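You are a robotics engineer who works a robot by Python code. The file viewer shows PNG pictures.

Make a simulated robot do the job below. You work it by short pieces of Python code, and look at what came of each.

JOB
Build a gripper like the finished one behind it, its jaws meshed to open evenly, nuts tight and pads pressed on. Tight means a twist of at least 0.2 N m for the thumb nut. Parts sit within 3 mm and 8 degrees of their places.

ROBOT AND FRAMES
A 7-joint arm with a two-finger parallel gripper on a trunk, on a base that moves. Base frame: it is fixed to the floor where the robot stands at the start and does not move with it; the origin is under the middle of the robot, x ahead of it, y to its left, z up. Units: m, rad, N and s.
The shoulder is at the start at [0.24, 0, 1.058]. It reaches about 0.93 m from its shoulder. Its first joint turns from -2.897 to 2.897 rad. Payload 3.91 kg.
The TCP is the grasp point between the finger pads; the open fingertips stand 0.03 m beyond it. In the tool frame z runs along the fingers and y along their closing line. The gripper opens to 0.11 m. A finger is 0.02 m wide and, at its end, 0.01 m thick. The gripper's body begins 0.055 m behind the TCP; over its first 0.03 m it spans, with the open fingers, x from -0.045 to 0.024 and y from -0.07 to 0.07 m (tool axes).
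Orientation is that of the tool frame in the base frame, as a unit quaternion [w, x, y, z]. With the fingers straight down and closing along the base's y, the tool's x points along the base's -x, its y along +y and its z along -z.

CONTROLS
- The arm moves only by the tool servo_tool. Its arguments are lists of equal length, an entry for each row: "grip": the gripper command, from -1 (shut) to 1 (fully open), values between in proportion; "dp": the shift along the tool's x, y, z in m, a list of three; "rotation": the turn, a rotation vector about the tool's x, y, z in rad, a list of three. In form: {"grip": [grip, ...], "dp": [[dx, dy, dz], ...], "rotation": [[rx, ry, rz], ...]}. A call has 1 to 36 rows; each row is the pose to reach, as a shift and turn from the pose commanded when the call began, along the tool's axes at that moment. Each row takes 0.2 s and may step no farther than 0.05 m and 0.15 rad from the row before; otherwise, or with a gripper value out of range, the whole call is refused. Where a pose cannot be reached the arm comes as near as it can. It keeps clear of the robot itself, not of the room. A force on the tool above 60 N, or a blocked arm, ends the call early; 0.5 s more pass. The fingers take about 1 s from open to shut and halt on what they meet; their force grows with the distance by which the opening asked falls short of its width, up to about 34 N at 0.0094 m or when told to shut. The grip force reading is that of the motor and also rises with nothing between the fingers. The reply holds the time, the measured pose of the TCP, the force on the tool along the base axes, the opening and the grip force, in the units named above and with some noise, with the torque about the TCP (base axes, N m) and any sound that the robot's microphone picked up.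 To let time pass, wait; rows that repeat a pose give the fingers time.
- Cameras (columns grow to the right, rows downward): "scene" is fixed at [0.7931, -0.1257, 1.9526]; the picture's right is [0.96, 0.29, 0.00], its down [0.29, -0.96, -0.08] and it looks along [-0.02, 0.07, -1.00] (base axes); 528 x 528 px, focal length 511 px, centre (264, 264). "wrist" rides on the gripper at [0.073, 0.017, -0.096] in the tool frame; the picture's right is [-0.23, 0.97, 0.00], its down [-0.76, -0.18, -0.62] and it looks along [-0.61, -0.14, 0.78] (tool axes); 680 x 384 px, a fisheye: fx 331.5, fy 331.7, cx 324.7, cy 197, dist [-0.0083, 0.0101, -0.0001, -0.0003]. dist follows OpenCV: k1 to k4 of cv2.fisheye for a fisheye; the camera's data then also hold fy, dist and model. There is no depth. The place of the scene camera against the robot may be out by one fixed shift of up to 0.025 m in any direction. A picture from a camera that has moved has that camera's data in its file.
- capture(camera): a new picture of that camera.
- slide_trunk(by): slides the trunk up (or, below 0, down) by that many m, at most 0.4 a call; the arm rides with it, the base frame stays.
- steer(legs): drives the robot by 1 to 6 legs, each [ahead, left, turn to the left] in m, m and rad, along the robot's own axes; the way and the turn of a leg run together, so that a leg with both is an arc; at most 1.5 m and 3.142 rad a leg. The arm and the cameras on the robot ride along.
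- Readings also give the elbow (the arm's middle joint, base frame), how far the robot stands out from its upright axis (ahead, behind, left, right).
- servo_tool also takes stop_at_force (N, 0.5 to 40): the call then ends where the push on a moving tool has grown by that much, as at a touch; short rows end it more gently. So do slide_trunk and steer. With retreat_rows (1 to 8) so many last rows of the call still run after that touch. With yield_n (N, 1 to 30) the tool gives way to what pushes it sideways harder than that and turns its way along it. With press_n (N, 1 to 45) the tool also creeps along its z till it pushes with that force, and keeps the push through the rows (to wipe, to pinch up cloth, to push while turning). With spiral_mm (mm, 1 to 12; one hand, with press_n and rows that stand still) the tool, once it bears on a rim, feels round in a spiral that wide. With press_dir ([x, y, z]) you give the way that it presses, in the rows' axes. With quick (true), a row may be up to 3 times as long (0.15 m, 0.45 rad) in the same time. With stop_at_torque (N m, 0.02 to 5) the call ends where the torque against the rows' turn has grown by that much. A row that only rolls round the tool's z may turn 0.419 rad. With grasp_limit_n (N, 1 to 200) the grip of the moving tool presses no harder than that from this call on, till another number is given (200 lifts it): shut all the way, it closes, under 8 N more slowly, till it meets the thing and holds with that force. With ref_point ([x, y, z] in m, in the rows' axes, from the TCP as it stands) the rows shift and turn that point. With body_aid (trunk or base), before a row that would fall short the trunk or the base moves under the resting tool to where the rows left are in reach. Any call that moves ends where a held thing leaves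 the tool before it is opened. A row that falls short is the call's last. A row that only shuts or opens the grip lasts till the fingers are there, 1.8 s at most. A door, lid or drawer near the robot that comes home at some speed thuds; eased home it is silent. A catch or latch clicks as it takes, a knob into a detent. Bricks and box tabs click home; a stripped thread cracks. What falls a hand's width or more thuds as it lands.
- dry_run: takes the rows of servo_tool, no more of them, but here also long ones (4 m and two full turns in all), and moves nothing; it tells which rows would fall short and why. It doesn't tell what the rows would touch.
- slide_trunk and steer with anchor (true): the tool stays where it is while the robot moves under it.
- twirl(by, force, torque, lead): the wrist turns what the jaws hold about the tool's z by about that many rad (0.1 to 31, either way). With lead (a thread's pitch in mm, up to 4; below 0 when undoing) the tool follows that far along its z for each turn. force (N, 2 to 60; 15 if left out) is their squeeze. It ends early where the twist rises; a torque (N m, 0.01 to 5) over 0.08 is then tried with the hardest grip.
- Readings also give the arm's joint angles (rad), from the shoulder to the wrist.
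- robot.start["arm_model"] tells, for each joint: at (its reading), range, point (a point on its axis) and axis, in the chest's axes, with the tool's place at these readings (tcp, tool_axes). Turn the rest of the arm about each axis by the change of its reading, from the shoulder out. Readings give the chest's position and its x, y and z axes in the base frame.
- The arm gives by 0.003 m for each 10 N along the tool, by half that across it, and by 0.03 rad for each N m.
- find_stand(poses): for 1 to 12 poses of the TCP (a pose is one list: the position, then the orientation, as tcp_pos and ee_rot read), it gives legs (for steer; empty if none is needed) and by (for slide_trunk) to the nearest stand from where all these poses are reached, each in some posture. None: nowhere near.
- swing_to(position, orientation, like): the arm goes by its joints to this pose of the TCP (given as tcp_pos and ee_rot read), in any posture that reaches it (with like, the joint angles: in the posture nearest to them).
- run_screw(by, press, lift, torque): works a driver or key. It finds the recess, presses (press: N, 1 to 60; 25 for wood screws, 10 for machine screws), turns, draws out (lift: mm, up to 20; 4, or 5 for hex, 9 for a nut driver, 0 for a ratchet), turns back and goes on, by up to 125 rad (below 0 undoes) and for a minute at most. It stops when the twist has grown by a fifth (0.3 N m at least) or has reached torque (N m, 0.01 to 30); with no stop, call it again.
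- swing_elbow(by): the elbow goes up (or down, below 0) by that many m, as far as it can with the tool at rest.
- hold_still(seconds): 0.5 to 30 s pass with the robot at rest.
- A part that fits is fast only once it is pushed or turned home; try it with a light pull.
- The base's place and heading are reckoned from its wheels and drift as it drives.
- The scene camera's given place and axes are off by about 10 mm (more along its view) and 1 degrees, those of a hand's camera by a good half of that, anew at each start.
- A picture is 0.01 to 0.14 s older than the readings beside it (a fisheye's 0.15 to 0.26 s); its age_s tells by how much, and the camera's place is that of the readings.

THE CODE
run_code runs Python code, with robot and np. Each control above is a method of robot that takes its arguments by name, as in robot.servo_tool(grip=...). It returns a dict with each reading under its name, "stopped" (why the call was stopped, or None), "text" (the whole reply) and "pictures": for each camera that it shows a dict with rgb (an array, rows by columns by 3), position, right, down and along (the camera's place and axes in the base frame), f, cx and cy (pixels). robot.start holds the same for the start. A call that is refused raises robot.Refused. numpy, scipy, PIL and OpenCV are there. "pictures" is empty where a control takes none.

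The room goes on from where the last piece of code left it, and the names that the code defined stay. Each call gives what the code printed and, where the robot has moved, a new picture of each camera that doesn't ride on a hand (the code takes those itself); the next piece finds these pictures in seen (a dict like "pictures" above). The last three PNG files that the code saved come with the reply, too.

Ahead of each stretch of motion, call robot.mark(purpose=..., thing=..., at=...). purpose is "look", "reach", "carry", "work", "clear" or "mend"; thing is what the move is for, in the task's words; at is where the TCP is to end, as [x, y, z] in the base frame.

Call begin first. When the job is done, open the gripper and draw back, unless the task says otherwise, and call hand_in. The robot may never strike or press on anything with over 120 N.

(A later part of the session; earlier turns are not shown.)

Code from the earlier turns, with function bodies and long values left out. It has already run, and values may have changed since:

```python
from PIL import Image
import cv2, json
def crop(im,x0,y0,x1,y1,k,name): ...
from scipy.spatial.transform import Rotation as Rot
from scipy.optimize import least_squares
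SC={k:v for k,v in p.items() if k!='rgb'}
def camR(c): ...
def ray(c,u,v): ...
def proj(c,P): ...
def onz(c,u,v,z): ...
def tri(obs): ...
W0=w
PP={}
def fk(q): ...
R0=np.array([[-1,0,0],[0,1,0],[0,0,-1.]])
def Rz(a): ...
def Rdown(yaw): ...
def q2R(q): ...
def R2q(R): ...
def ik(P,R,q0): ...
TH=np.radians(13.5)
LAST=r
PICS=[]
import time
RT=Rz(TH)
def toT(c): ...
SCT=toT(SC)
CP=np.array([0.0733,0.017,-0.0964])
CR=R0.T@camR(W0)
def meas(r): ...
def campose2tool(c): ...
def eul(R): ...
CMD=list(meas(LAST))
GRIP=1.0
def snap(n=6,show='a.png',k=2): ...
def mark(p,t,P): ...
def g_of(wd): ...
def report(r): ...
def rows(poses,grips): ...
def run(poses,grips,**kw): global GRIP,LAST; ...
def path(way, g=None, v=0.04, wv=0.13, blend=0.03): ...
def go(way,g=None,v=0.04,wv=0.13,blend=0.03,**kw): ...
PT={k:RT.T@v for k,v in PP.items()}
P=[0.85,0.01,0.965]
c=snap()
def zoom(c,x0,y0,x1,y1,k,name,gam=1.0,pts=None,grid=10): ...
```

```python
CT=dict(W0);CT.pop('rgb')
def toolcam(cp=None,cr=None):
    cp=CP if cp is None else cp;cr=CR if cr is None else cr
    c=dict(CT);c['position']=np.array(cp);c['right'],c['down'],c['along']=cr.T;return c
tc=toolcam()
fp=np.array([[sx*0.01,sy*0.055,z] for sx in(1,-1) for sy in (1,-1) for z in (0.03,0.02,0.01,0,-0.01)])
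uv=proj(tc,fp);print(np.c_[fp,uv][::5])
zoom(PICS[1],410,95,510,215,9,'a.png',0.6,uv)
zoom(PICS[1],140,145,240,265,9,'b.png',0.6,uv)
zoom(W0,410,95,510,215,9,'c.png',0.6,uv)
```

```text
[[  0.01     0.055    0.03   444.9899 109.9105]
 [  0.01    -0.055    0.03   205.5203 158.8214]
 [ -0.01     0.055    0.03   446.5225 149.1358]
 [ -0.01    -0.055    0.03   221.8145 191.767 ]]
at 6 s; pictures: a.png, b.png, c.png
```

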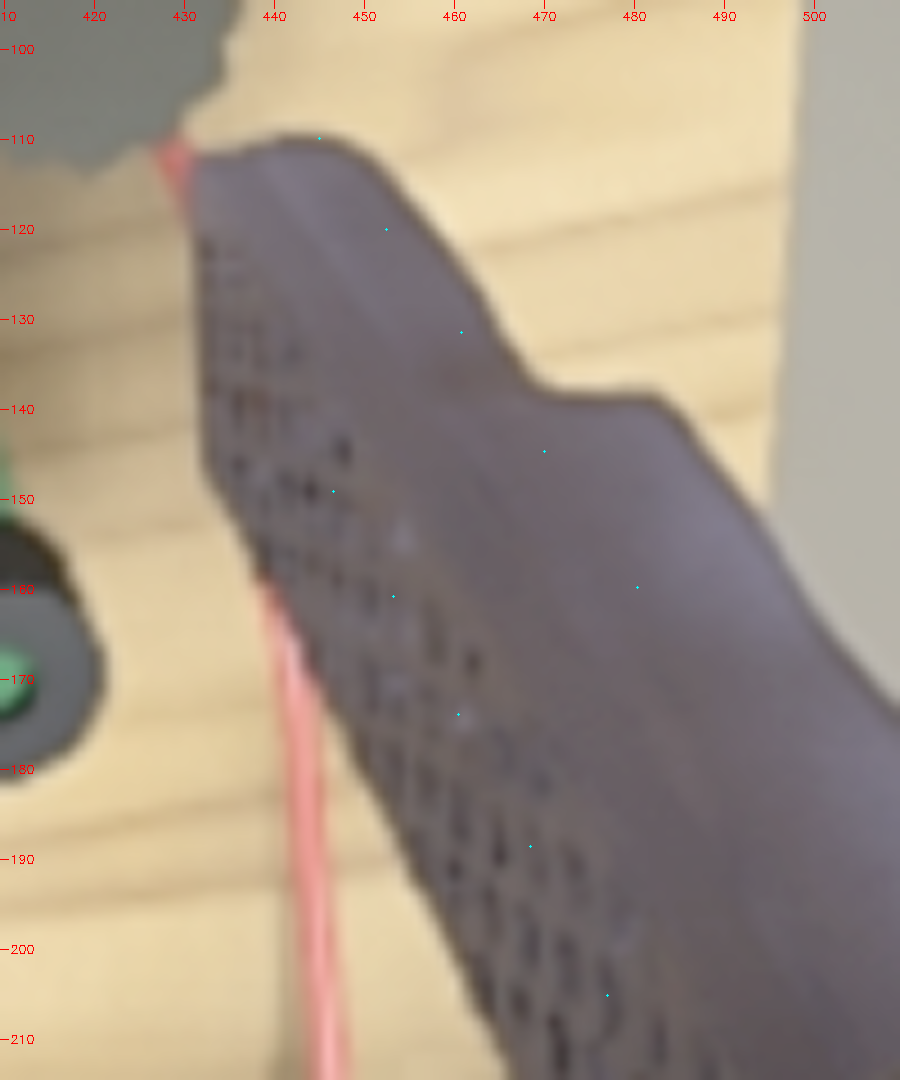

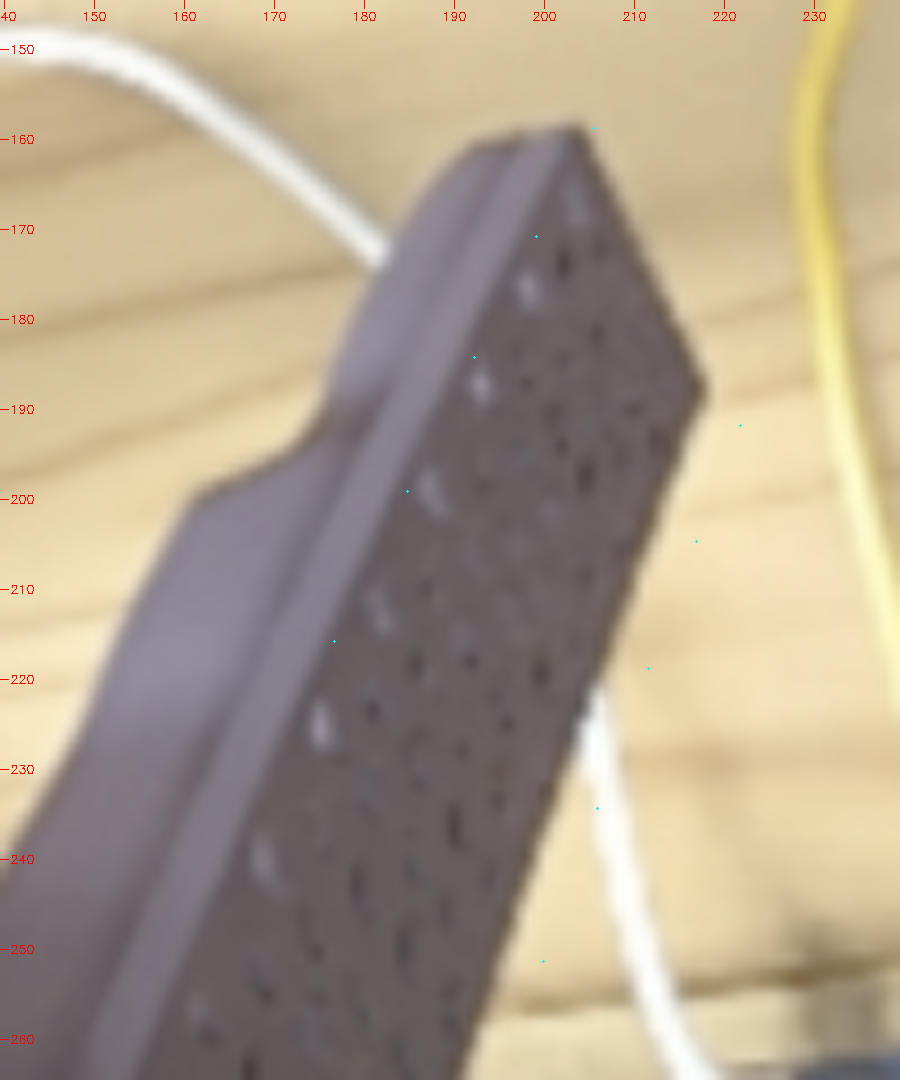

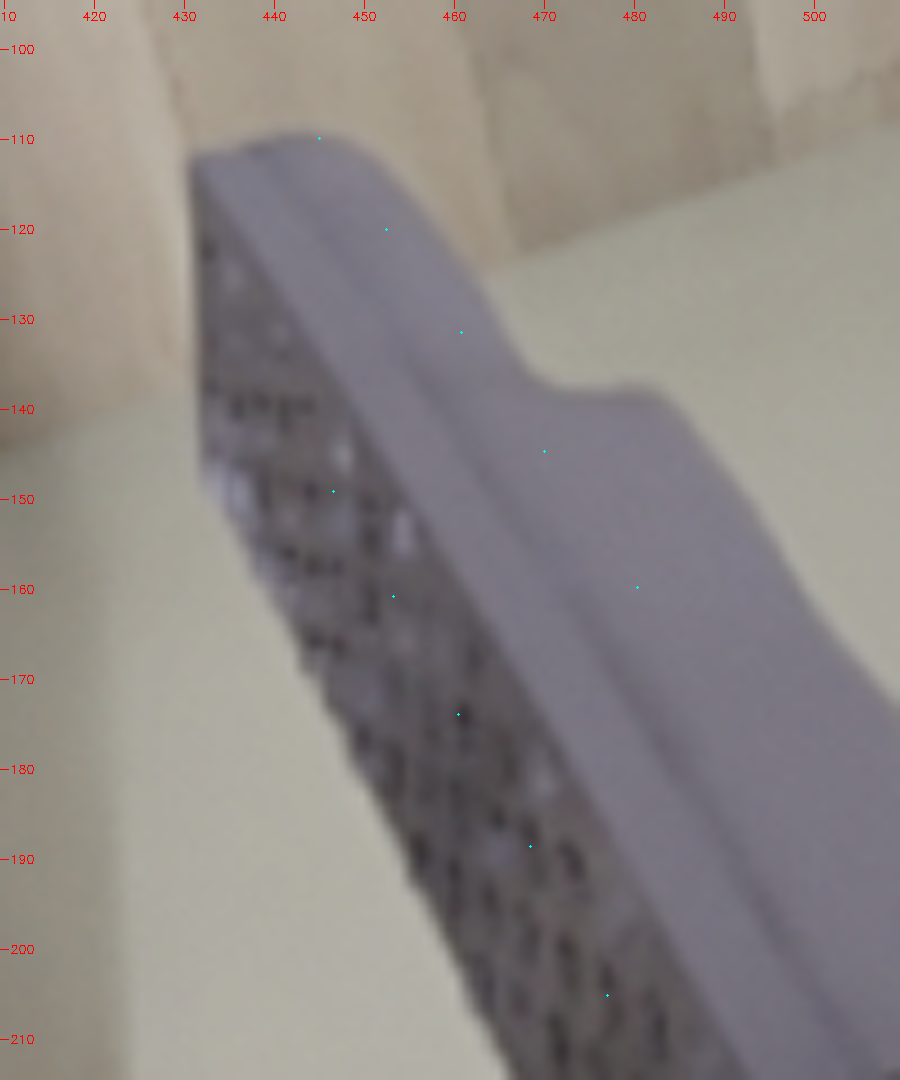

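```python
P=[0.825,-0.328,0.94]
mark('reach','orange jaw',P)
go([(P,Rdown(np.radians(16)))],g=g_of(0.07))
c=snap()
```

```text
t 8.0 P [ 0.8238 -0.3263  0.9429] rot [ 0.1  -0.13 15.82] cmd [ 0.825 -0.328  0.94 ] [ 0.  0. 16.] F [-0.1 -0.2  0.4] M [-0.007  0.012 -0.01 ] w 0.07 gf 0.1 q [0.929, 1.667, -1.353, 2.234, -1.361, 1.679, -2.084] stopped None
   joints allow a turn about the tool's z of : [5.236, -0.873]
pic 2 tool by cam [ 0.8236 -0.326   0.9422] [ 0.1408 -0.3185 15.7371] age 0.231
at 8 s; pictures: scene, a.png
```

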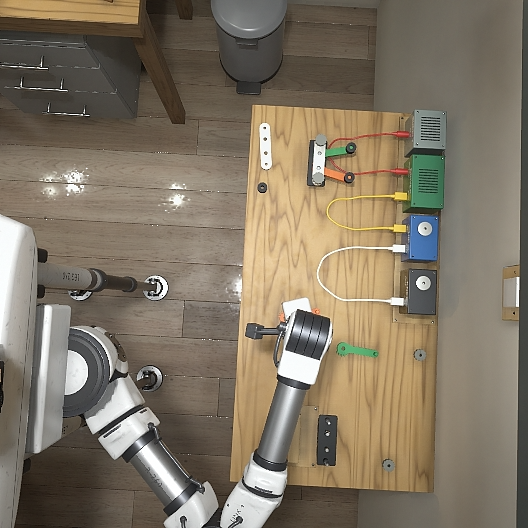

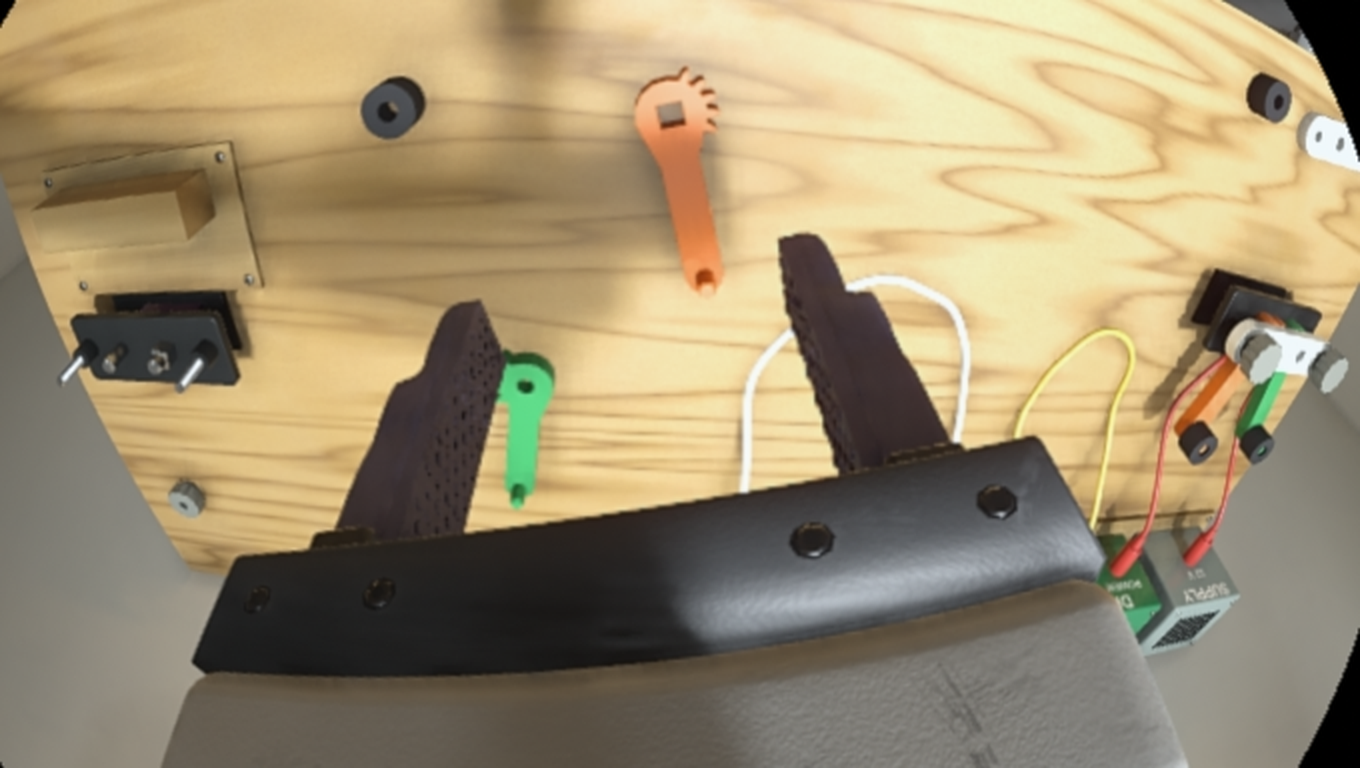

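```python
time.sleep(0.5)
c2=snap(show=None)
print(np.abs(c2['rgb'].astype(float)-c['rgb']).mean(), cv2.phaseCorrelate(c['rgb'][20:140,150:600,1].astype(float),c2['rgb'][20:140,150:600,1].astype(float)))
PICS.pop(2);c=c2
zoom(c,10,60,150,210,8,'a.png',0.7)
zoom(c,290,25,390,155,9,'b.png',1.0)
zoom(c,570,120,680,250,8,'c.png',0.7)
```

```text
pic 3 tool by cam [ 0.8236 -0.326   0.9422] [ 0.1408 -0.3185 15.7371] age 0.231
5.046983506944445 ((-0.012297564209518441, 0.01363128173133532), 0.9918940852471733)
at 8 s; pictures: a.png, b.png, c.png
```

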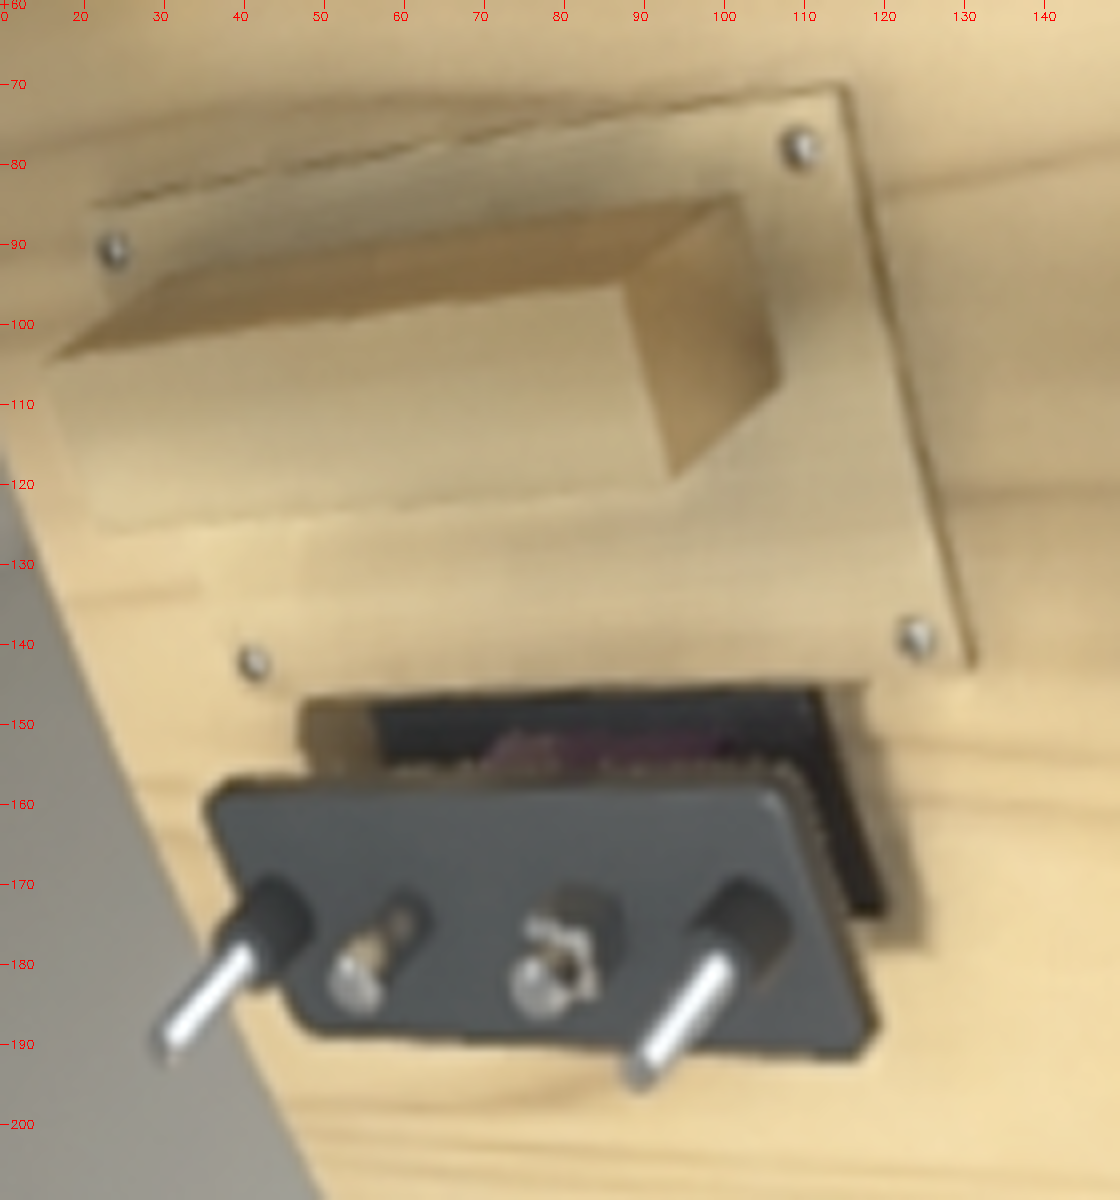

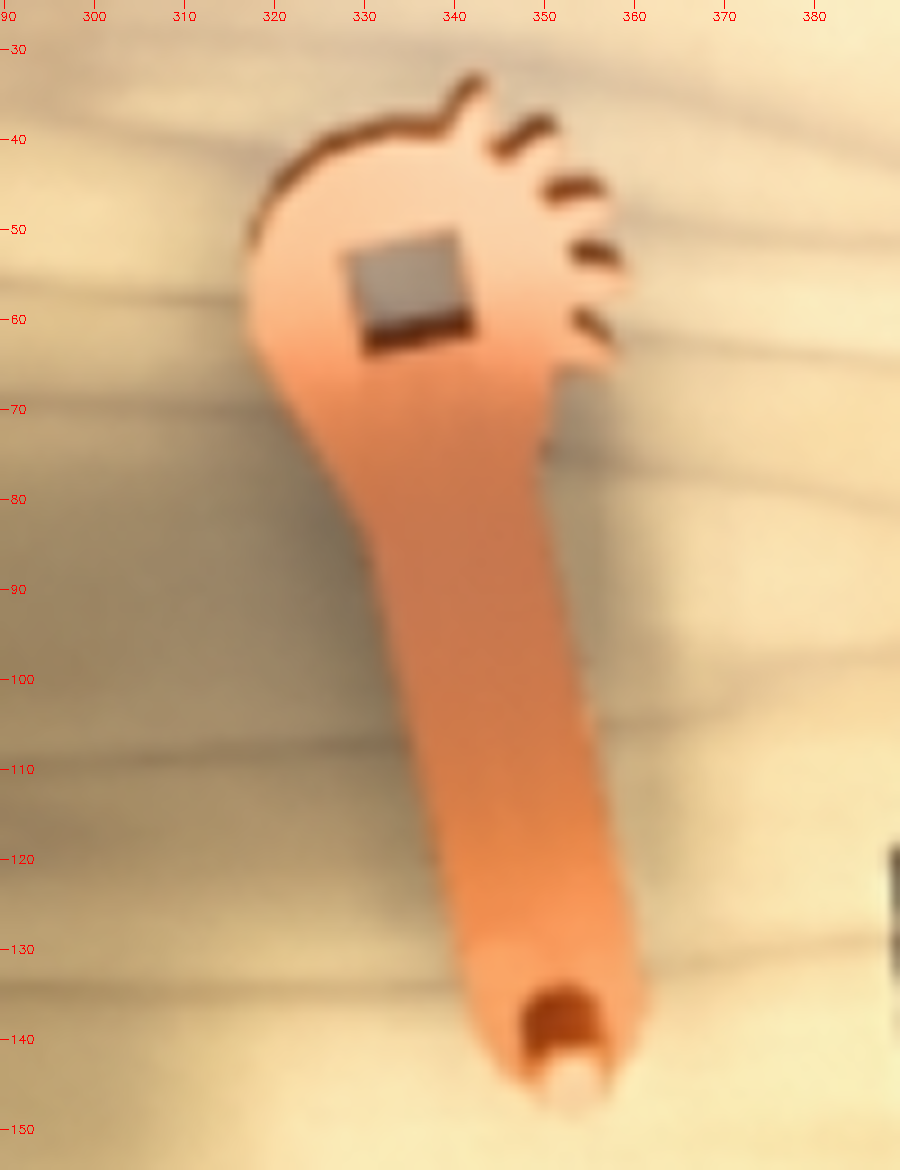

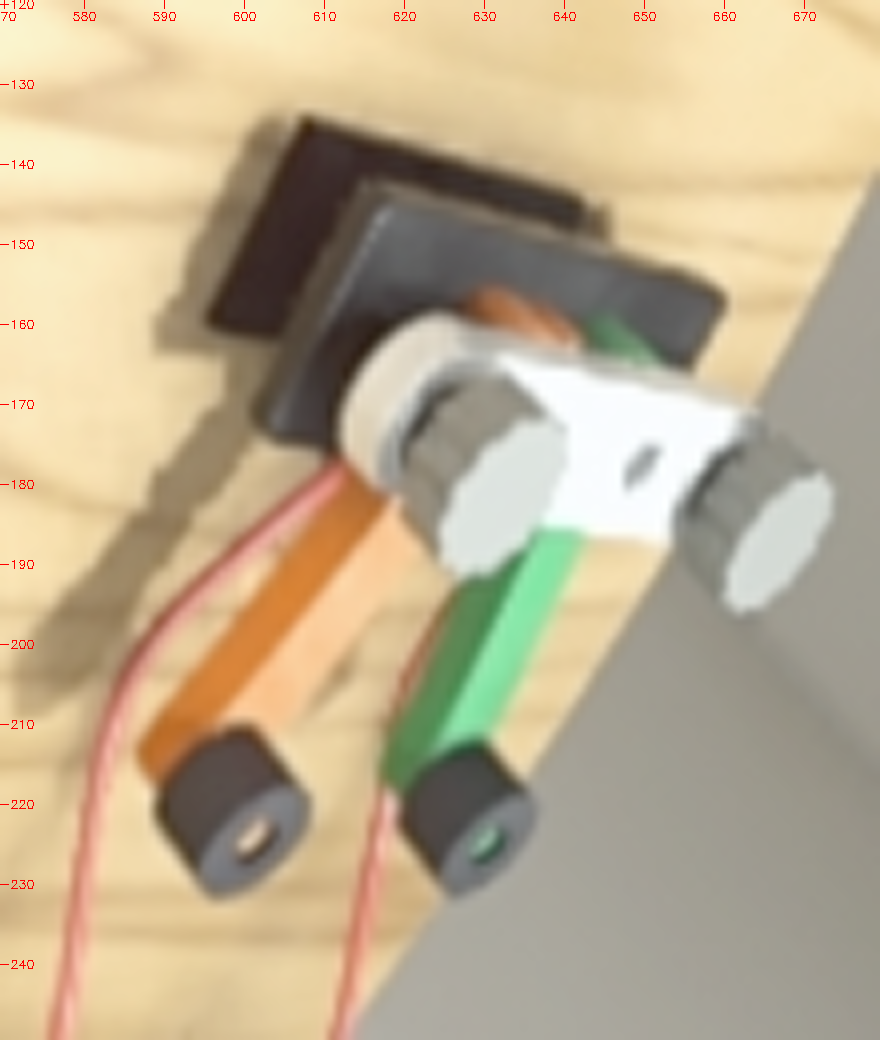

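```python
zoom(c,205,135,295,265,8,'a.png',0.7)
zoom(c,370,100,440,170,10,'b.png',0.7)
zoom(c,600,25,680,95,10,'c.png',0.7)
```

```text
at 8 s; pictures: a.png, b.png, c.png
```

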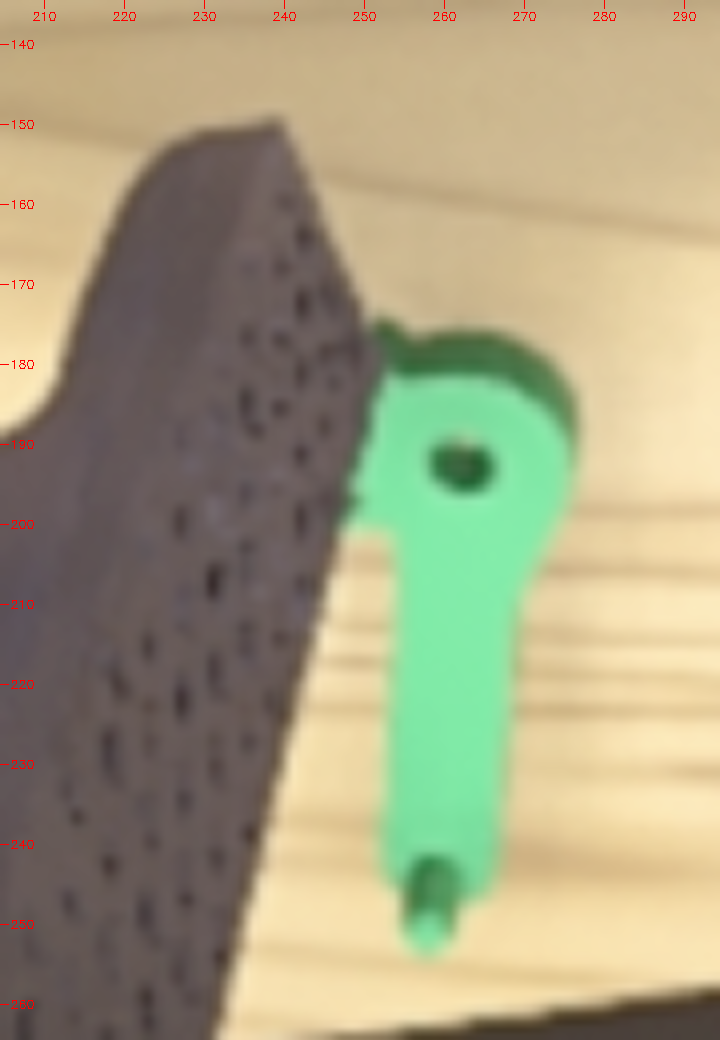

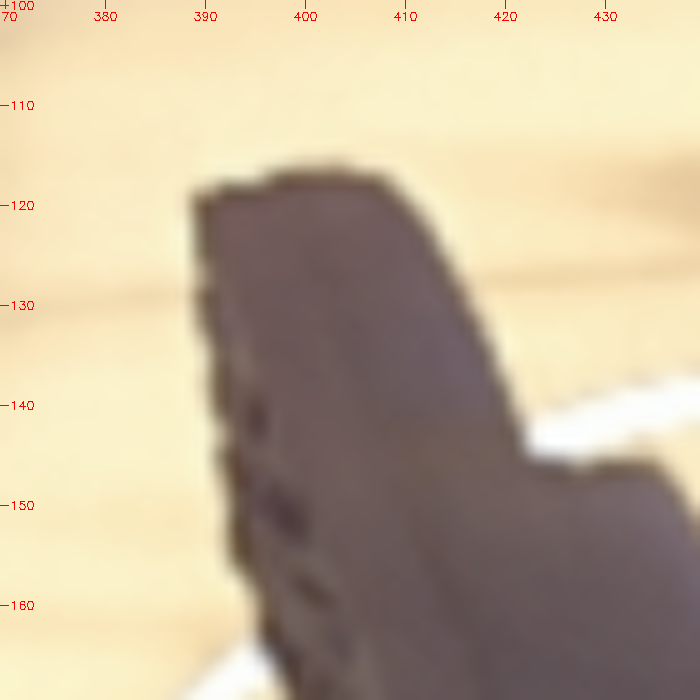

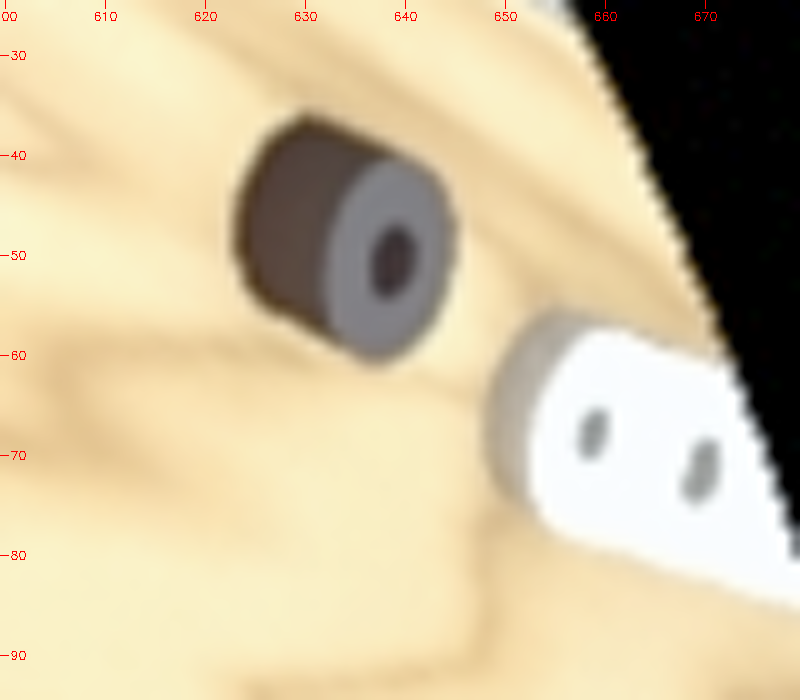

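```python
OBS={ # name: {pic:(u,v)}
'mo':{1:(329,182.5),2:(601,223.6)},'mg':{1:(408.3,170),2:(630,224.6)},
'mnR':{0:(415.3,220.7),1:(299,116.5),2:(632,181.5)},'mnL':{1:(419.5,98),2:(666.7,187.3)},
'oh':{0:(218,204.3),1:(37.5,127.8),2:(335,57.3)},'ot':{1:(69,176.3),2:(353.3,145)},
'gh':{0:(218,259.5),1:(65,217.7),2:(262.3,192.7)},'gt':{1:(86.3,258),2:(258,251)},
'padA':{0:(393.3,134),2:(638.8,50.6)}}
FING=[(0.1098,1,1,430.8,111.7),(0.1098,-1,1,432.2,146.7),(0.1098,1,-1,203.8,158.3),(0.1098,-1,-1,218.3,187.8),
      (0.07,1,1,388.8,118.3),(0.07,-1,1,392.4,154.5),(0.07,1,-1,239.5,149.2),(0.07,-1,-1,252.7,180)]
def toolprior(c):
    P,R=campose2tool(c)
    return (P+c['tcp'])/2,Rot.from_matrix([R,c['R']]).mean().as_matrix()
def mkcam(P,R,cp,cr,fs=0):
    c=dict(CT);c['position']=P+R@cp;c['right'],c['down'],c['along']=(R@cr).T;c['f']=CT['f']*(1+fs);c['fy']=CT['fy']*(1+fs);return c
rv2R=lambda v:Rot.from_rotvec(v).as_matrix()
def rays(c,uv):
    uv=np.atleast_2d(uv).astype(float)
    x=(uv[:,0]-c['cx'])/c['f'];y=(uv[:,1]-c['cy'])/c['fy'];td=np.hypot(x,y)+1e-12;t=td.copy();k=c['dist']
    for i in range(6): t=td/(1+k[0]*t**2+k[1]*t**4+k[2]*t**6+k[3]*t**8)
    return np.stack([np.sin(t)*x/td,np.sin(t)*y/td,np.cos(t)],1)@camR(c).T
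def onzs(c,uv,z):
    d=rays(c,uv);return c['position']+d*((z-c['position'][2])/d[:,2])[:,None]
MATCH={}
CAL={'x':np.zeros(10)}
def BA(verbose=True):
    names=list(OBS);n=len(PICS);pri=[toolprior(c) for c in PICS]
    X0=[tri([(PICS[i],*uv) for i,uv in OBS[k].items()])[0] for k in names]
    def unpack(x):
        cp=CP+x[:3]*1e-3;cr=rv2R(x[3:6]*1e-3)@CR;fs=x[6]*1e-3
        T=[(pri[i][0]+x[10+6*i:13+6*i]*1e-3,rv2R(x[13+6*i:16+6*i]*1e-3)@pri[i][1]) for i in range(n)]
        return cp,cr,fs,T,[mkcam(*T[i],cp,cr,fs) for i in range(n)],np.array(X0)+x[10+6*n:].reshape(-1,3)*1e-3
    def f(x,parts=False):
        cp,cr,fs,T,cams,X=unpack(x);zt=0.8+x[9]*1e-3
        r=[x[:3]/5,x[3:6]/8,[x[6]/3,x[7]/1,x[8]/0.5]]
        r.append((x[10:10+6*n].reshape(-1,6)/np.array([.35,.35,.35,1.5,1.5,1.5])).ravel())
        tc=mkcam(np.zeros(3),np.eye(3),cp,cr,fs)
        F=np.array(FING);rf=(proj(tc,np.c_[F[:,1]*(0.0095+x[7]*1e-3),F[:,2]*(F[:,0]/2+x[8]*1e-3),0.03+0*F[:,0]])-F[:,3:]).ravel()/0.5;r.append(rf)
        ro=np.concatenate([(proj(cams[i],X[j])[0]-uv)/0.5 for j,k in enumerate(names) for i,uv in OBS[k].items()]);r.append(ro)
        rm=[np.zeros(1)]
        for (i,j),(ui,uj,Wm) in MATCH.items():
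            d=(onzs(cams[i],ui,zt)-onzs(cams[j],uj,zt))[:,:2];e=np.einsum('nij,nj->ni',Wm,d).ravel()
            rm.append(np.sign(e)*np.sqrt(2*np.log1p(e*e/2)))
        rm=np.concatenate(rm);r.append(rm)
        return (rf,ro,rm) if parts else np.concatenate(r)
    x0=np.zeros(10+6*n+3*len(names));x0[:10]=CAL['x'][:10]
    sol=least_squares(f,x0,diff_step=None,max_nfev=25);x=sol.x
    cp,cr,fs,T,cams,X=unpack(x)
    sd=np.sqrt(np.diag(np.linalg.pinv(sol.jac.T@sol.jac)))
    CAL.update(x=x,cp=cp,cr=cr,fs=fs,T=T,cams=[dict(cams[i],rgb=PICS[i]['rgb']) for i in range(n)],X=dict(zip(names,X)),zt=0.8+x[9]*1e-3)
    print('cal',x[:10].round(2),'\nsd ',sd[:10].round(2),'rms',[round(float(np.sqrt(np.mean(a**2))),2) for a in f(x,True)])
    if verbose:
        print(x[10:10+6*n].reshape(-1,6).round(2))
        for k in names: print(k,CAL['X'][k])
BA()
def ortho(c,x0,x1,y0,y1,z,res=0.0005,img=None):
    xs=np.arange(x1,x0,-res);ys=np.arange(y1,y0,-res)
    Y,X=np.meshgrid(ys,xs);uv=proj(c,np.c_[X.ravel(),Y.ravel(),np.full(X.size,z)]).astype(np.float32)
    return cv2.remap(c['rgb'] if img is None else img,uv[:,0].reshape(X.shape),uv[:,1].reshape(X.shape),cv2.INTER_CUBIC)
zt=CAL['X']['oh'][2]-0.008
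Image.fromarray(np.vstack([ortho(c,0.67,1.05,-0.72,0.17,zt,0.0008) for c in CAL['cams']])).save('a.png')
```

```text
cal [   3.71    3.05   -6.79   -9.04   -7.79   -5.67   -0.93   -0.04    0.16 -164.77] 
sd  [0.7  0.56 1.02 2.98 3.01 1.7  2.64 0.12 0.31 0.  ] rms [0.79, 0.74, 0.0]
[[-0.09  0.43  0.11  1.82  0.04  1.66]
 [-0.52 -0.36 -0.11 -1.25  0.76  0.27]
 [ 0.61 -0.07  0.01  0.77 -0.82 -3.53]]
mo [0.9318 0.0001 0.8478]
mg [0.9335 0.0662 0.8482]
mnR [ 0.8642 -0.0074  0.8581]
mnL [0.8663 0.0774 0.8593]
oh [ 0.8088 -0.3139  0.8026]
ot [ 0.877  -0.2952  0.8142]
gh [ 0.9381 -0.374   0.8028]
gt [ 1.009  -0.3828  0.8134]
padA [ 0.7421 -0.0231  0.8103]
at 8 s; pictures: a.png
```

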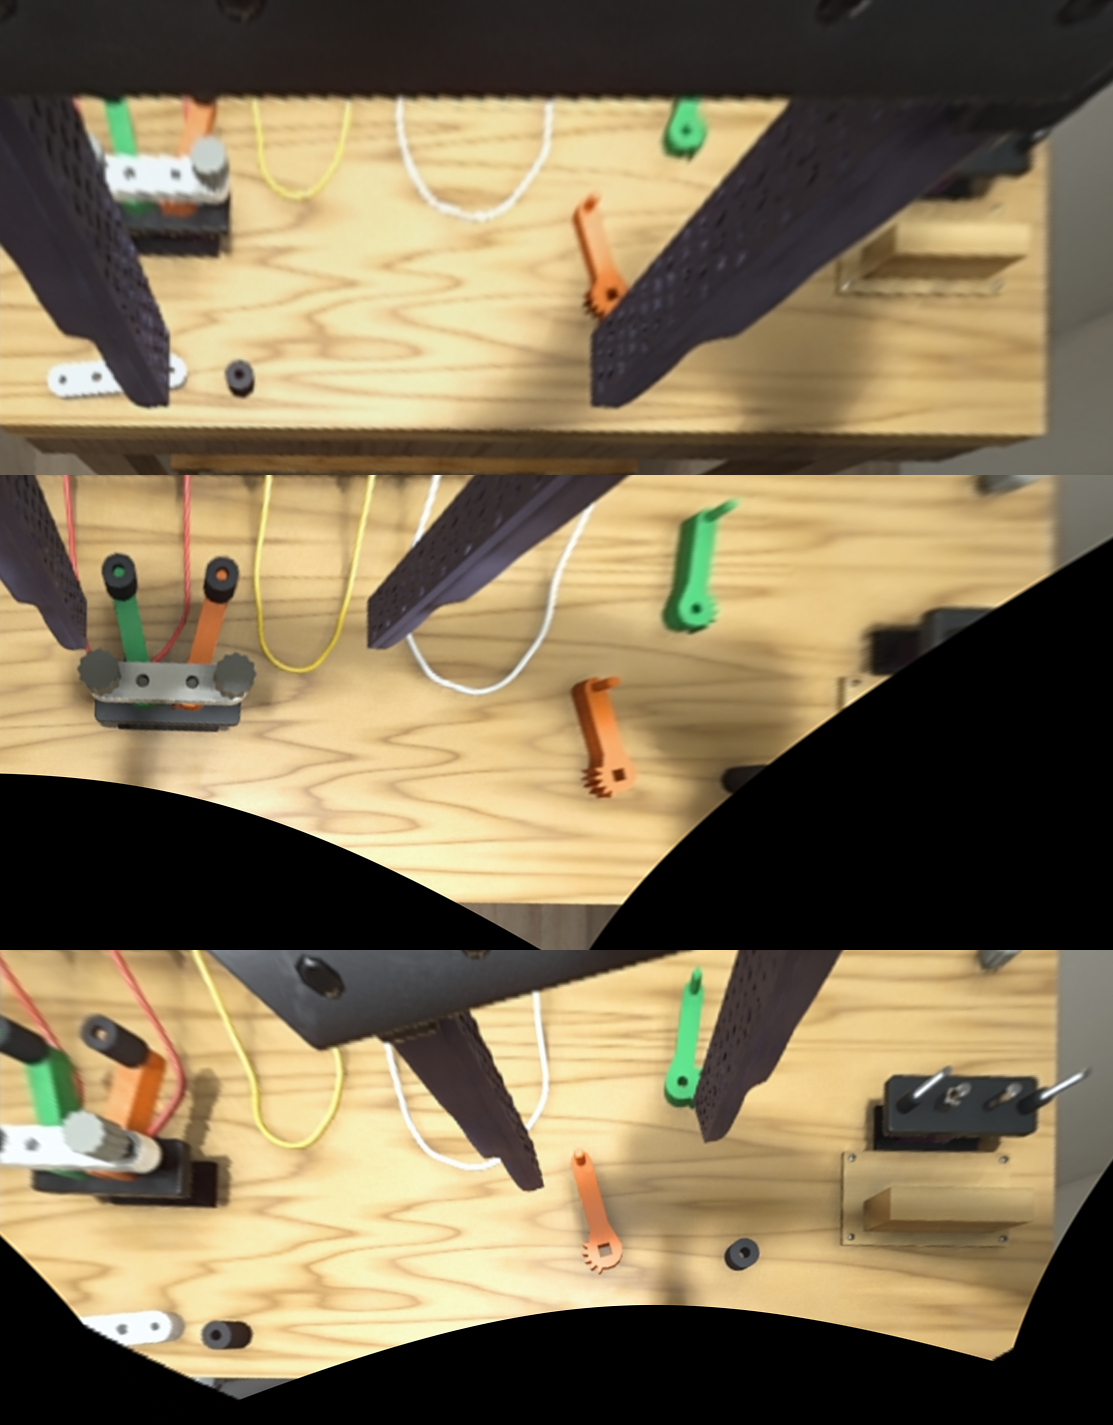

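```python
CAL['x'][9]=-6;CAL['zt']=0.794
RES=0.0007;X0_,X1_,Y0_,Y1_=0.715,1.14,-0.665,0.165
def woodmap(i):
    c=CAL['cams'][i];hsv=cv2.cvtColor(c['rgb'],cv2.COLOR_RGB2HSV)
    m=((hsv[...,0]>=14)&(hsv[...,0]<=28)&(hsv[...,1]>55)&(hsv[...,1]<160)&(hsv[...,2]>80)).astype(np.uint8)*255
    # blank out the fixture
    box=np.array([[x,y,z] for x in(0.81,0.935) for y in (-0.65,-0.495) for z in (0.794,0.83)])
    g=np.array([a+(b-a)*t for a in box for b in box for t in (0,.25,.5)])
    cv2.fillConvexPoly(m,cv2.convexHull(proj(c,g).astype(np.int32)),0)
    m[:2]=0;m[-2:]=0;m[:,:2]=0;m[:,-2:]=0
    m=cv2.erode(m,np.ones((7,7),np.uint8))
    L=np.log(c['rgb'][...,1:].astype(np.float32).mean(2)+5)
    o=ortho(c,X0_,X1_,Y0_,Y1_,CAL['zt'],RES,L);mo=(ortho(c,X0_,X1_,Y0_,Y1_,CAL['zt'],RES,m)>250).astype(np.float32)
    gb=lambda s:cv2.GaussianBlur(o*mo,(0,0),s)/(cv2.GaussianBlur(mo,(0,0),s)+1e-6)
    return (gb(1.5)-gb(4))*mo,mo
def match(i,j,h=28,sr=7):
    a,ma=woodmap(i);b,mb=woodmap(j);U=[];V=[];Wl=[];D=[]
    ci,cj=CAL['cams'][i],CAL['cams'][j]
    for r0 in range(h+sr,a.shape[0]-h-sr,h):
        for c0 in range(h+sr,a.shape[1]-h-sr,h):
            sl=np.s_[r0-h:r0+h+1,c0-h:c0+h+1]
            if (ma[sl]*mb[sl]).mean()<0.97: continue
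            t=a[sl];cc=cv2.matchTemplate(b[r0-h-sr:r0+h+sr+1,c0-h-sr:c0+h+sr+1],t,cv2.TM_CCOEFF_NORMED)
            k=np.unravel_index(cc.argmax(),cc.shape)
            if cc.max()<0.8 or min(k)==0 or max(k)==2*sr: continue
            z=cc[k[0]-1:k[0]+2,k[1]-1:k[1]+2].astype(float)
            g=np.array([z[2,1]-z[0,1],z[1,2]-z[1,0]])/2;hxy=(z[2,2]+z[0,0]-z[0,2]-z[2,0])/4
            H=-np.array([[z[2,1]+z[0,1]-2*z[1,1],hxy],[hxy,z[1,2]+z[1,0]-2*z[1,1]]])
            ev,E=np.linalg.eigh(H)
            if ev[0]<=1e-4: continue
            sub=np.linalg.solve(H,g)
            if np.abs(sub).max()>1.5: continue
            d=np.array(k)-sr+sub
            Pa=np.array([X1_-r0*RES,Y1_-c0*RES,CAL['zt']]);Pb=Pa-np.r_[d*RES,0]
            dist=max(np.linalg.norm(Pa-ci['position']),np.linalg.norm(Pa-cj['position']))
            sig=dist/331*0.4
            U.append(proj(ci,Pa)[0]);V.append(proj(cj,Pb)[0]);Wl.append((E*(ev/ev[1])**0.6).T/sig);D.append(d*RES*1e3)
    if len(U)>=3: MATCH[(i,j)]=(np.array(U),np.array(V),np.array(Wl))
    print((i,j),len(U),np.median(D,0) if D else None)
for it in range(2):
    for ij in [(0,1),(0,2),(1,2)]: match(*ij)
    BA(it==1)
def oview(c,cx,cy,z,hx,hy,res,name,gam=1,pts=None,step=0.005,lines=None):
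    o=ortho(c,cx-hx,cx+hx,cy-hy,cy+hy,z,res);o=np.ascontiguousarray((255*(o/255.)**gam).astype(np.uint8))
    px=lambda x,y:(int(round((cy+hy-y)/res)),int(round((cx+hx-x)/res)))
    for x in np.arange(np.ceil((cx-hx)/step),(cx+hx)/step)*step:
        v=px(x,cy)[1];cv2.line(o,(0,v),(8,v),(255,0,0));cv2.putText(o,'%d'%round(x*1e3),(10,v+4),0,0.4,(255,0,0))
    for y in np.arange(np.ceil((cy-hy)/step),(cy+hy)/step)*step:
        u=px(cx,y)[0];cv2.line(o,(u,0),(u,8),(255,0,0));cv2.putText(o,'%d'%round(y*1e3),(u-16,20),0,0.4,(255,0,0))
    if pts is not None:
        for P in pts:
            if len(P)==3: P=onzs(c,proj(c,P),z)[0]
            cv2.circle(o,px(P[0],P[1]),1,(0,255,255),-1)
    if name: Image.fromarray(o).save(name)
    return o
oview(CAL['cams'][2],0.84,-0.305,CAL['zt']+0.008,0.055,0.04,0.0001,'a.png')
```

```text
(0, 1) 57 [-0.8309 -0.9971]
(0, 2) 33 [ 0.1977 -1.4815]
(1, 2) 49 [0.8403 0.1674]
cal [ 3.7   3.4  -6.39 -7.33 -9.19 -3.89 -1.34 -0.05  0.11 -5.62] 
sd  [0.64 0.32 0.95 1.48 2.14 1.32 1.91 0.12 0.31 1.  ] rms [0.86, 0.61, 0.26]
(0, 1) 55 [ 0.0051 -0.3544]
(0, 2) 34 [ 0.0614 -0.2596]
(1, 2) 57 [ 0.0175 -0.0013]
cal [ 3.69  3.39 -6.31 -7.37 -9.47 -3.85 -1.86 -0.05  0.11 -5.41] 
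sd  [0.64 0.31 0.95 1.45 2.15 1.32 1.87 0.12 0.31 0.99] rms [0.86, 0.61, 0.24]
[[-0.26  0.7   0.19  3.31 -0.94  1.5 ]
 [-0.71 -0.71  0.17 -2.44  1.57  0.35]
 [ 0.97  0.01 -0.36  0.56 -0.79 -4.05]]
mo [ 0.9323 -0.0008  0.8474]
mg [0.9342 0.0656 0.8476]
mnR [ 0.8646 -0.0081  0.858 ]
mnL [0.8669 0.0769 0.8585]
oh [ 0.8086 -0.314   0.8041]
ot [ 0.8764 -0.2957  0.8158]
gh [ 0.9369 -0.3738  0.805 ]
gt [ 1.0075 -0.3828  0.8153]
padA [ 0.7433 -0.023   0.8094]
at 8 s; pictures: a.png
```

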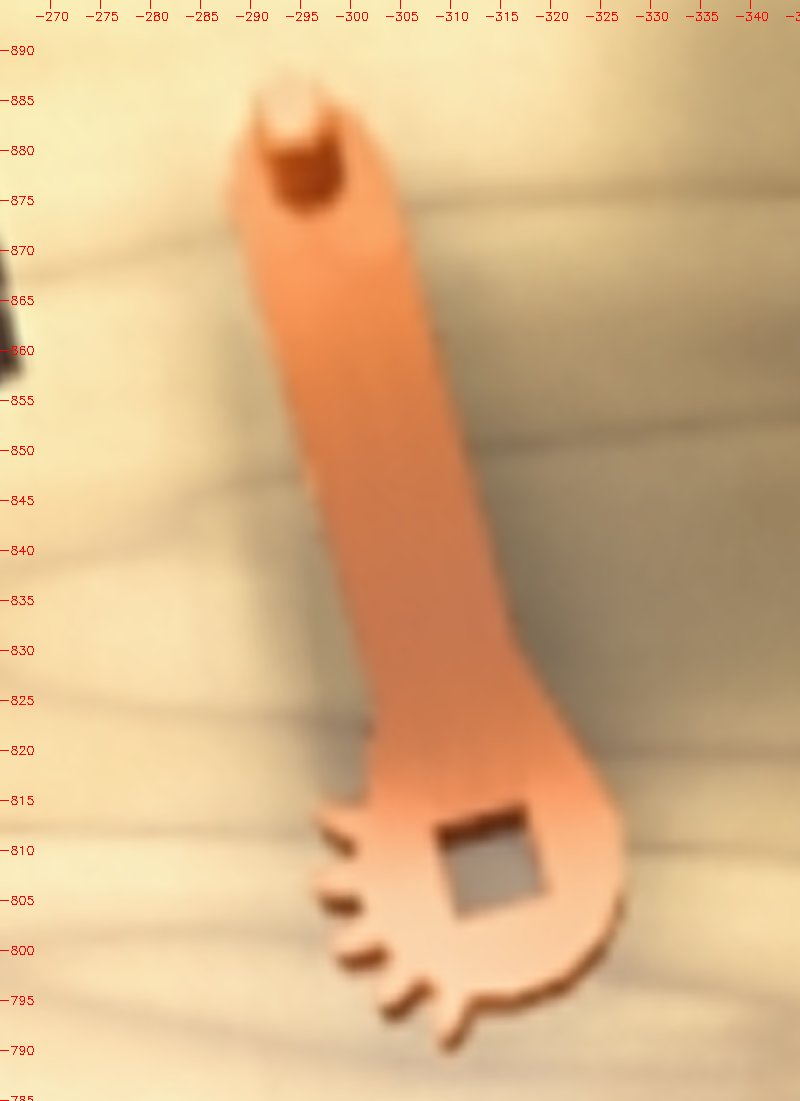

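```python
def sync(): CMD[:]=[CAL['T'][-1][0].copy(),CAL['T'][-1][1].copy()]
def u2(a): return np.array([np.cos(a),np.sin(a),0])
rad=np.radians
sync()
ya=rad(15.0);G=np.array([0.8086,-0.314,0])+0.036*u2(ya)
mark('reach','orange jaw',G+[0,0,0.826])
go([(G+[0,0,0.885],Rdown(ya)),(G+[0,0,0.852],Rdown(ya))],g=g_of(0.04),v=0.025)
c=snap()
```

```text
t 9.7 P [ 0.8404 -0.3038  0.8497] rot [ 0.03  0.23 15.35] cmd [ 0.8434 -0.3047  0.852 ] [ 0. -0. 15.] F [ 0.3 -0.5  0.3] M [-0.019  0.005  0.   ] w 0.04 gf 0.0 q [0.852, 1.571, -1.58, 2.196, -1.574, 1.566, -2.061] stopped None
   joints allow a turn about the tool's z of : [5.061, -0.873]
pic 3 tool by cam [ 0.8409 -0.305   0.8503] [-0.0685  0.19   15.1713] age 0.226
at 10 s; pictures: scene, a.png
```

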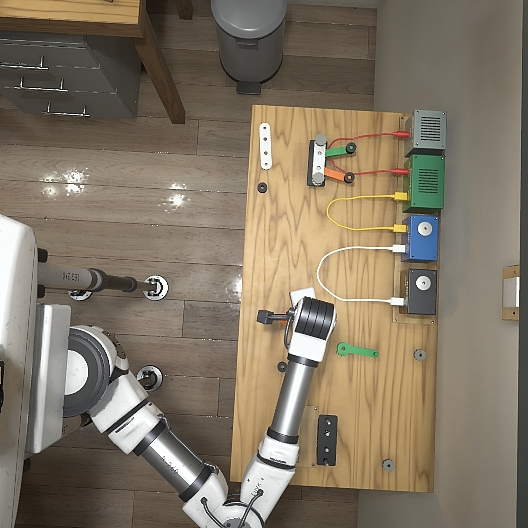

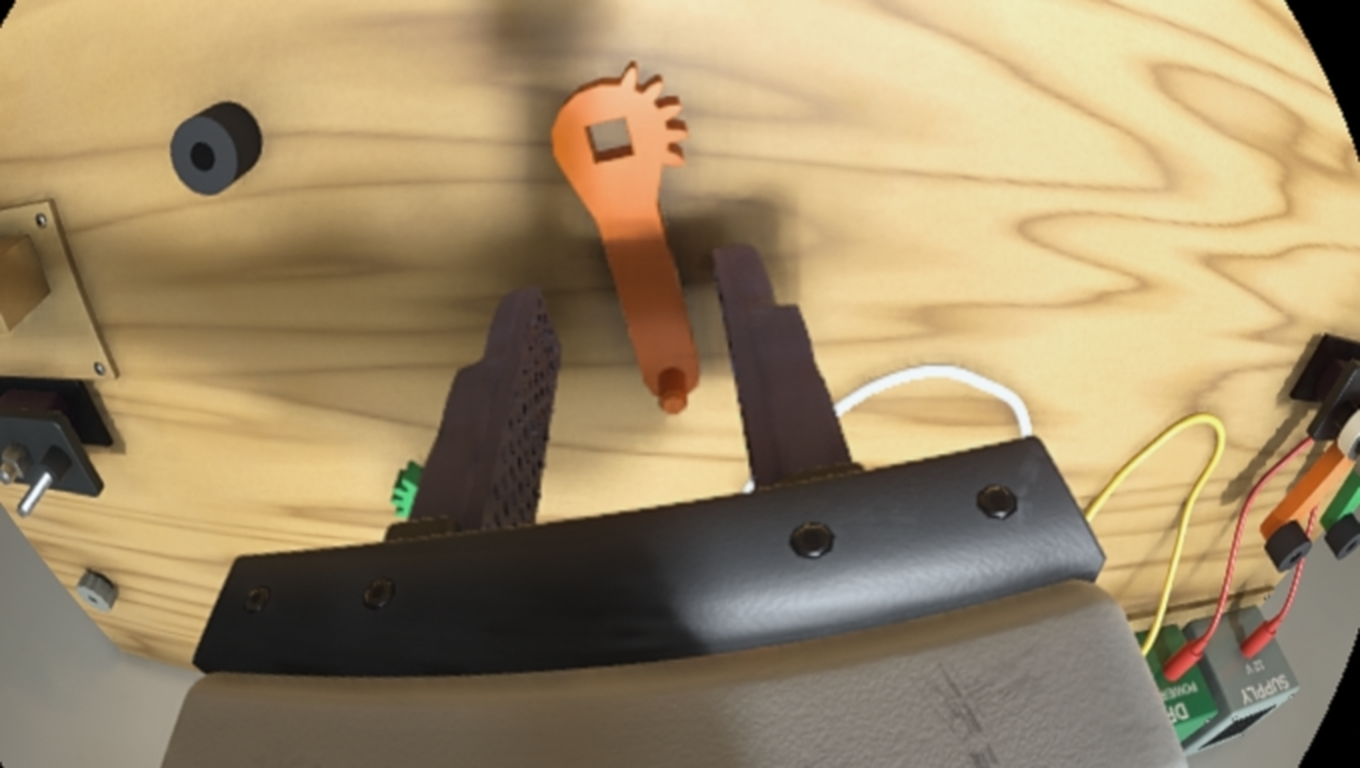

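```python
zoom(c,255,20,385,220,6,'a.png',0.8)
OBS['oh'][3]=(304.5,70);OBS['ot'][3]=(336.5,200.5)
OBS['sc1']={2:(109.3,78),3:(20.3,110)};OBS['sc2']={2:(124,139),3:(49.5,184.3)}
BA(False)
for it in range(2):
    for ij in [(1,3),(2,3)]: match(*ij)
    BA(it==1)
print(CAL['T'][-1][0],eul(CAL['T'][-1][1]))
oview(CAL['cams'][3],0.84,-0.305,CAL['zt']+0.010,0.055,0.04,0.0001,'b.png')
def fkT(c,head=0.2403):
    P,R,_=fk(np.array(c['q']));return RT.T@(np.array(c['chest'])+Rz(head)@P),RT.T@Rz(head)@R
for c_,T in zip(PICS,CAL['T']): print(c_['chest'],fkT(c_)[0],T[0],eul(fkT(c_)[1]),eul(T[1]))
```

```text
cal [ 3.43  3.05 -6.75 -9.85 -6.71 -3.89 -1.74 -0.05  0.15 -4.93] 
sd  [0.62 0.31 0.95 1.39 1.97 1.29 1.83 0.12 0.31 0.97] rms [0.96, 0.7, 0.24]
(1, 3) 64 [ 0.6569 -0.9619]
(2, 3) 54 [ 0.5846 -1.0116]
cal [ 3.26  3.13 -6.66 -9.55 -6.17 -3.16 -1.89 -0.06  0.12 -4.48] 
sd  [0.59 0.27 0.93 1.16 1.69 1.23 1.56 0.12 0.31 0.92] rms [1.01, 0.63, 0.23]
(1, 3) 66 [ 0.0189 -0.1525]
(2, 3) 54 [-0.0126 -0.2087]
cal [ 3.26  3.14 -6.65 -9.52 -6.16 -3.14 -1.89 -0.06  0.12 -4.48] 
sd  [0.59 0.27 0.93 1.15 1.68 1.23 1.54 0.12 0.31 0.92] rms [1.01, 0.63, 0.23]
[[-0.12  0.77  0.31  3.38 -2.16  2.26]
 [-1.12 -0.66  0.21 -2.78  2.67  0.01]
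 [ 0.32  1.05 -0.56  1.98  0.19 -3.55]
 [ 0.93 -1.16  0.04 -0.69 -0.49 -1.88]]
mo [ 0.9308 -0.0006  0.8482]
mg [0.9326 0.0654 0.8485]
mnR [ 0.8634 -0.0077  0.8589]
mnL [0.8656 0.0767 0.8599]
oh [ 0.8072 -0.3124  0.8048]
ot [ 0.8747 -0.2942  0.8159]
gh [ 0.935  -0.3723  0.805 ]
gt [ 1.0053 -0.3813  0.815 ]
padA [ 0.7421 -0.0225  0.8111]
sc1 [ 0.8182 -0.5054  0.7992]
sc2 [ 0.8795 -0.5054  0.7999]
[ 0.8416 -0.3056  0.85  ] [-0.0635  0.1866 15.1533]
Traceback (most recent call last):
  File "code18", line 13, in <module>
    for c_,T in zip(PICS,CAL['T']): print(c_['chest'],fkT(c_)[0],T[0],eul(fkT(c_)[1]),eul(T[1]))
                                          ~~^^^^^^^^^
KeyError: 'chest'
at 10 s; pictures: a.png, b.png
```

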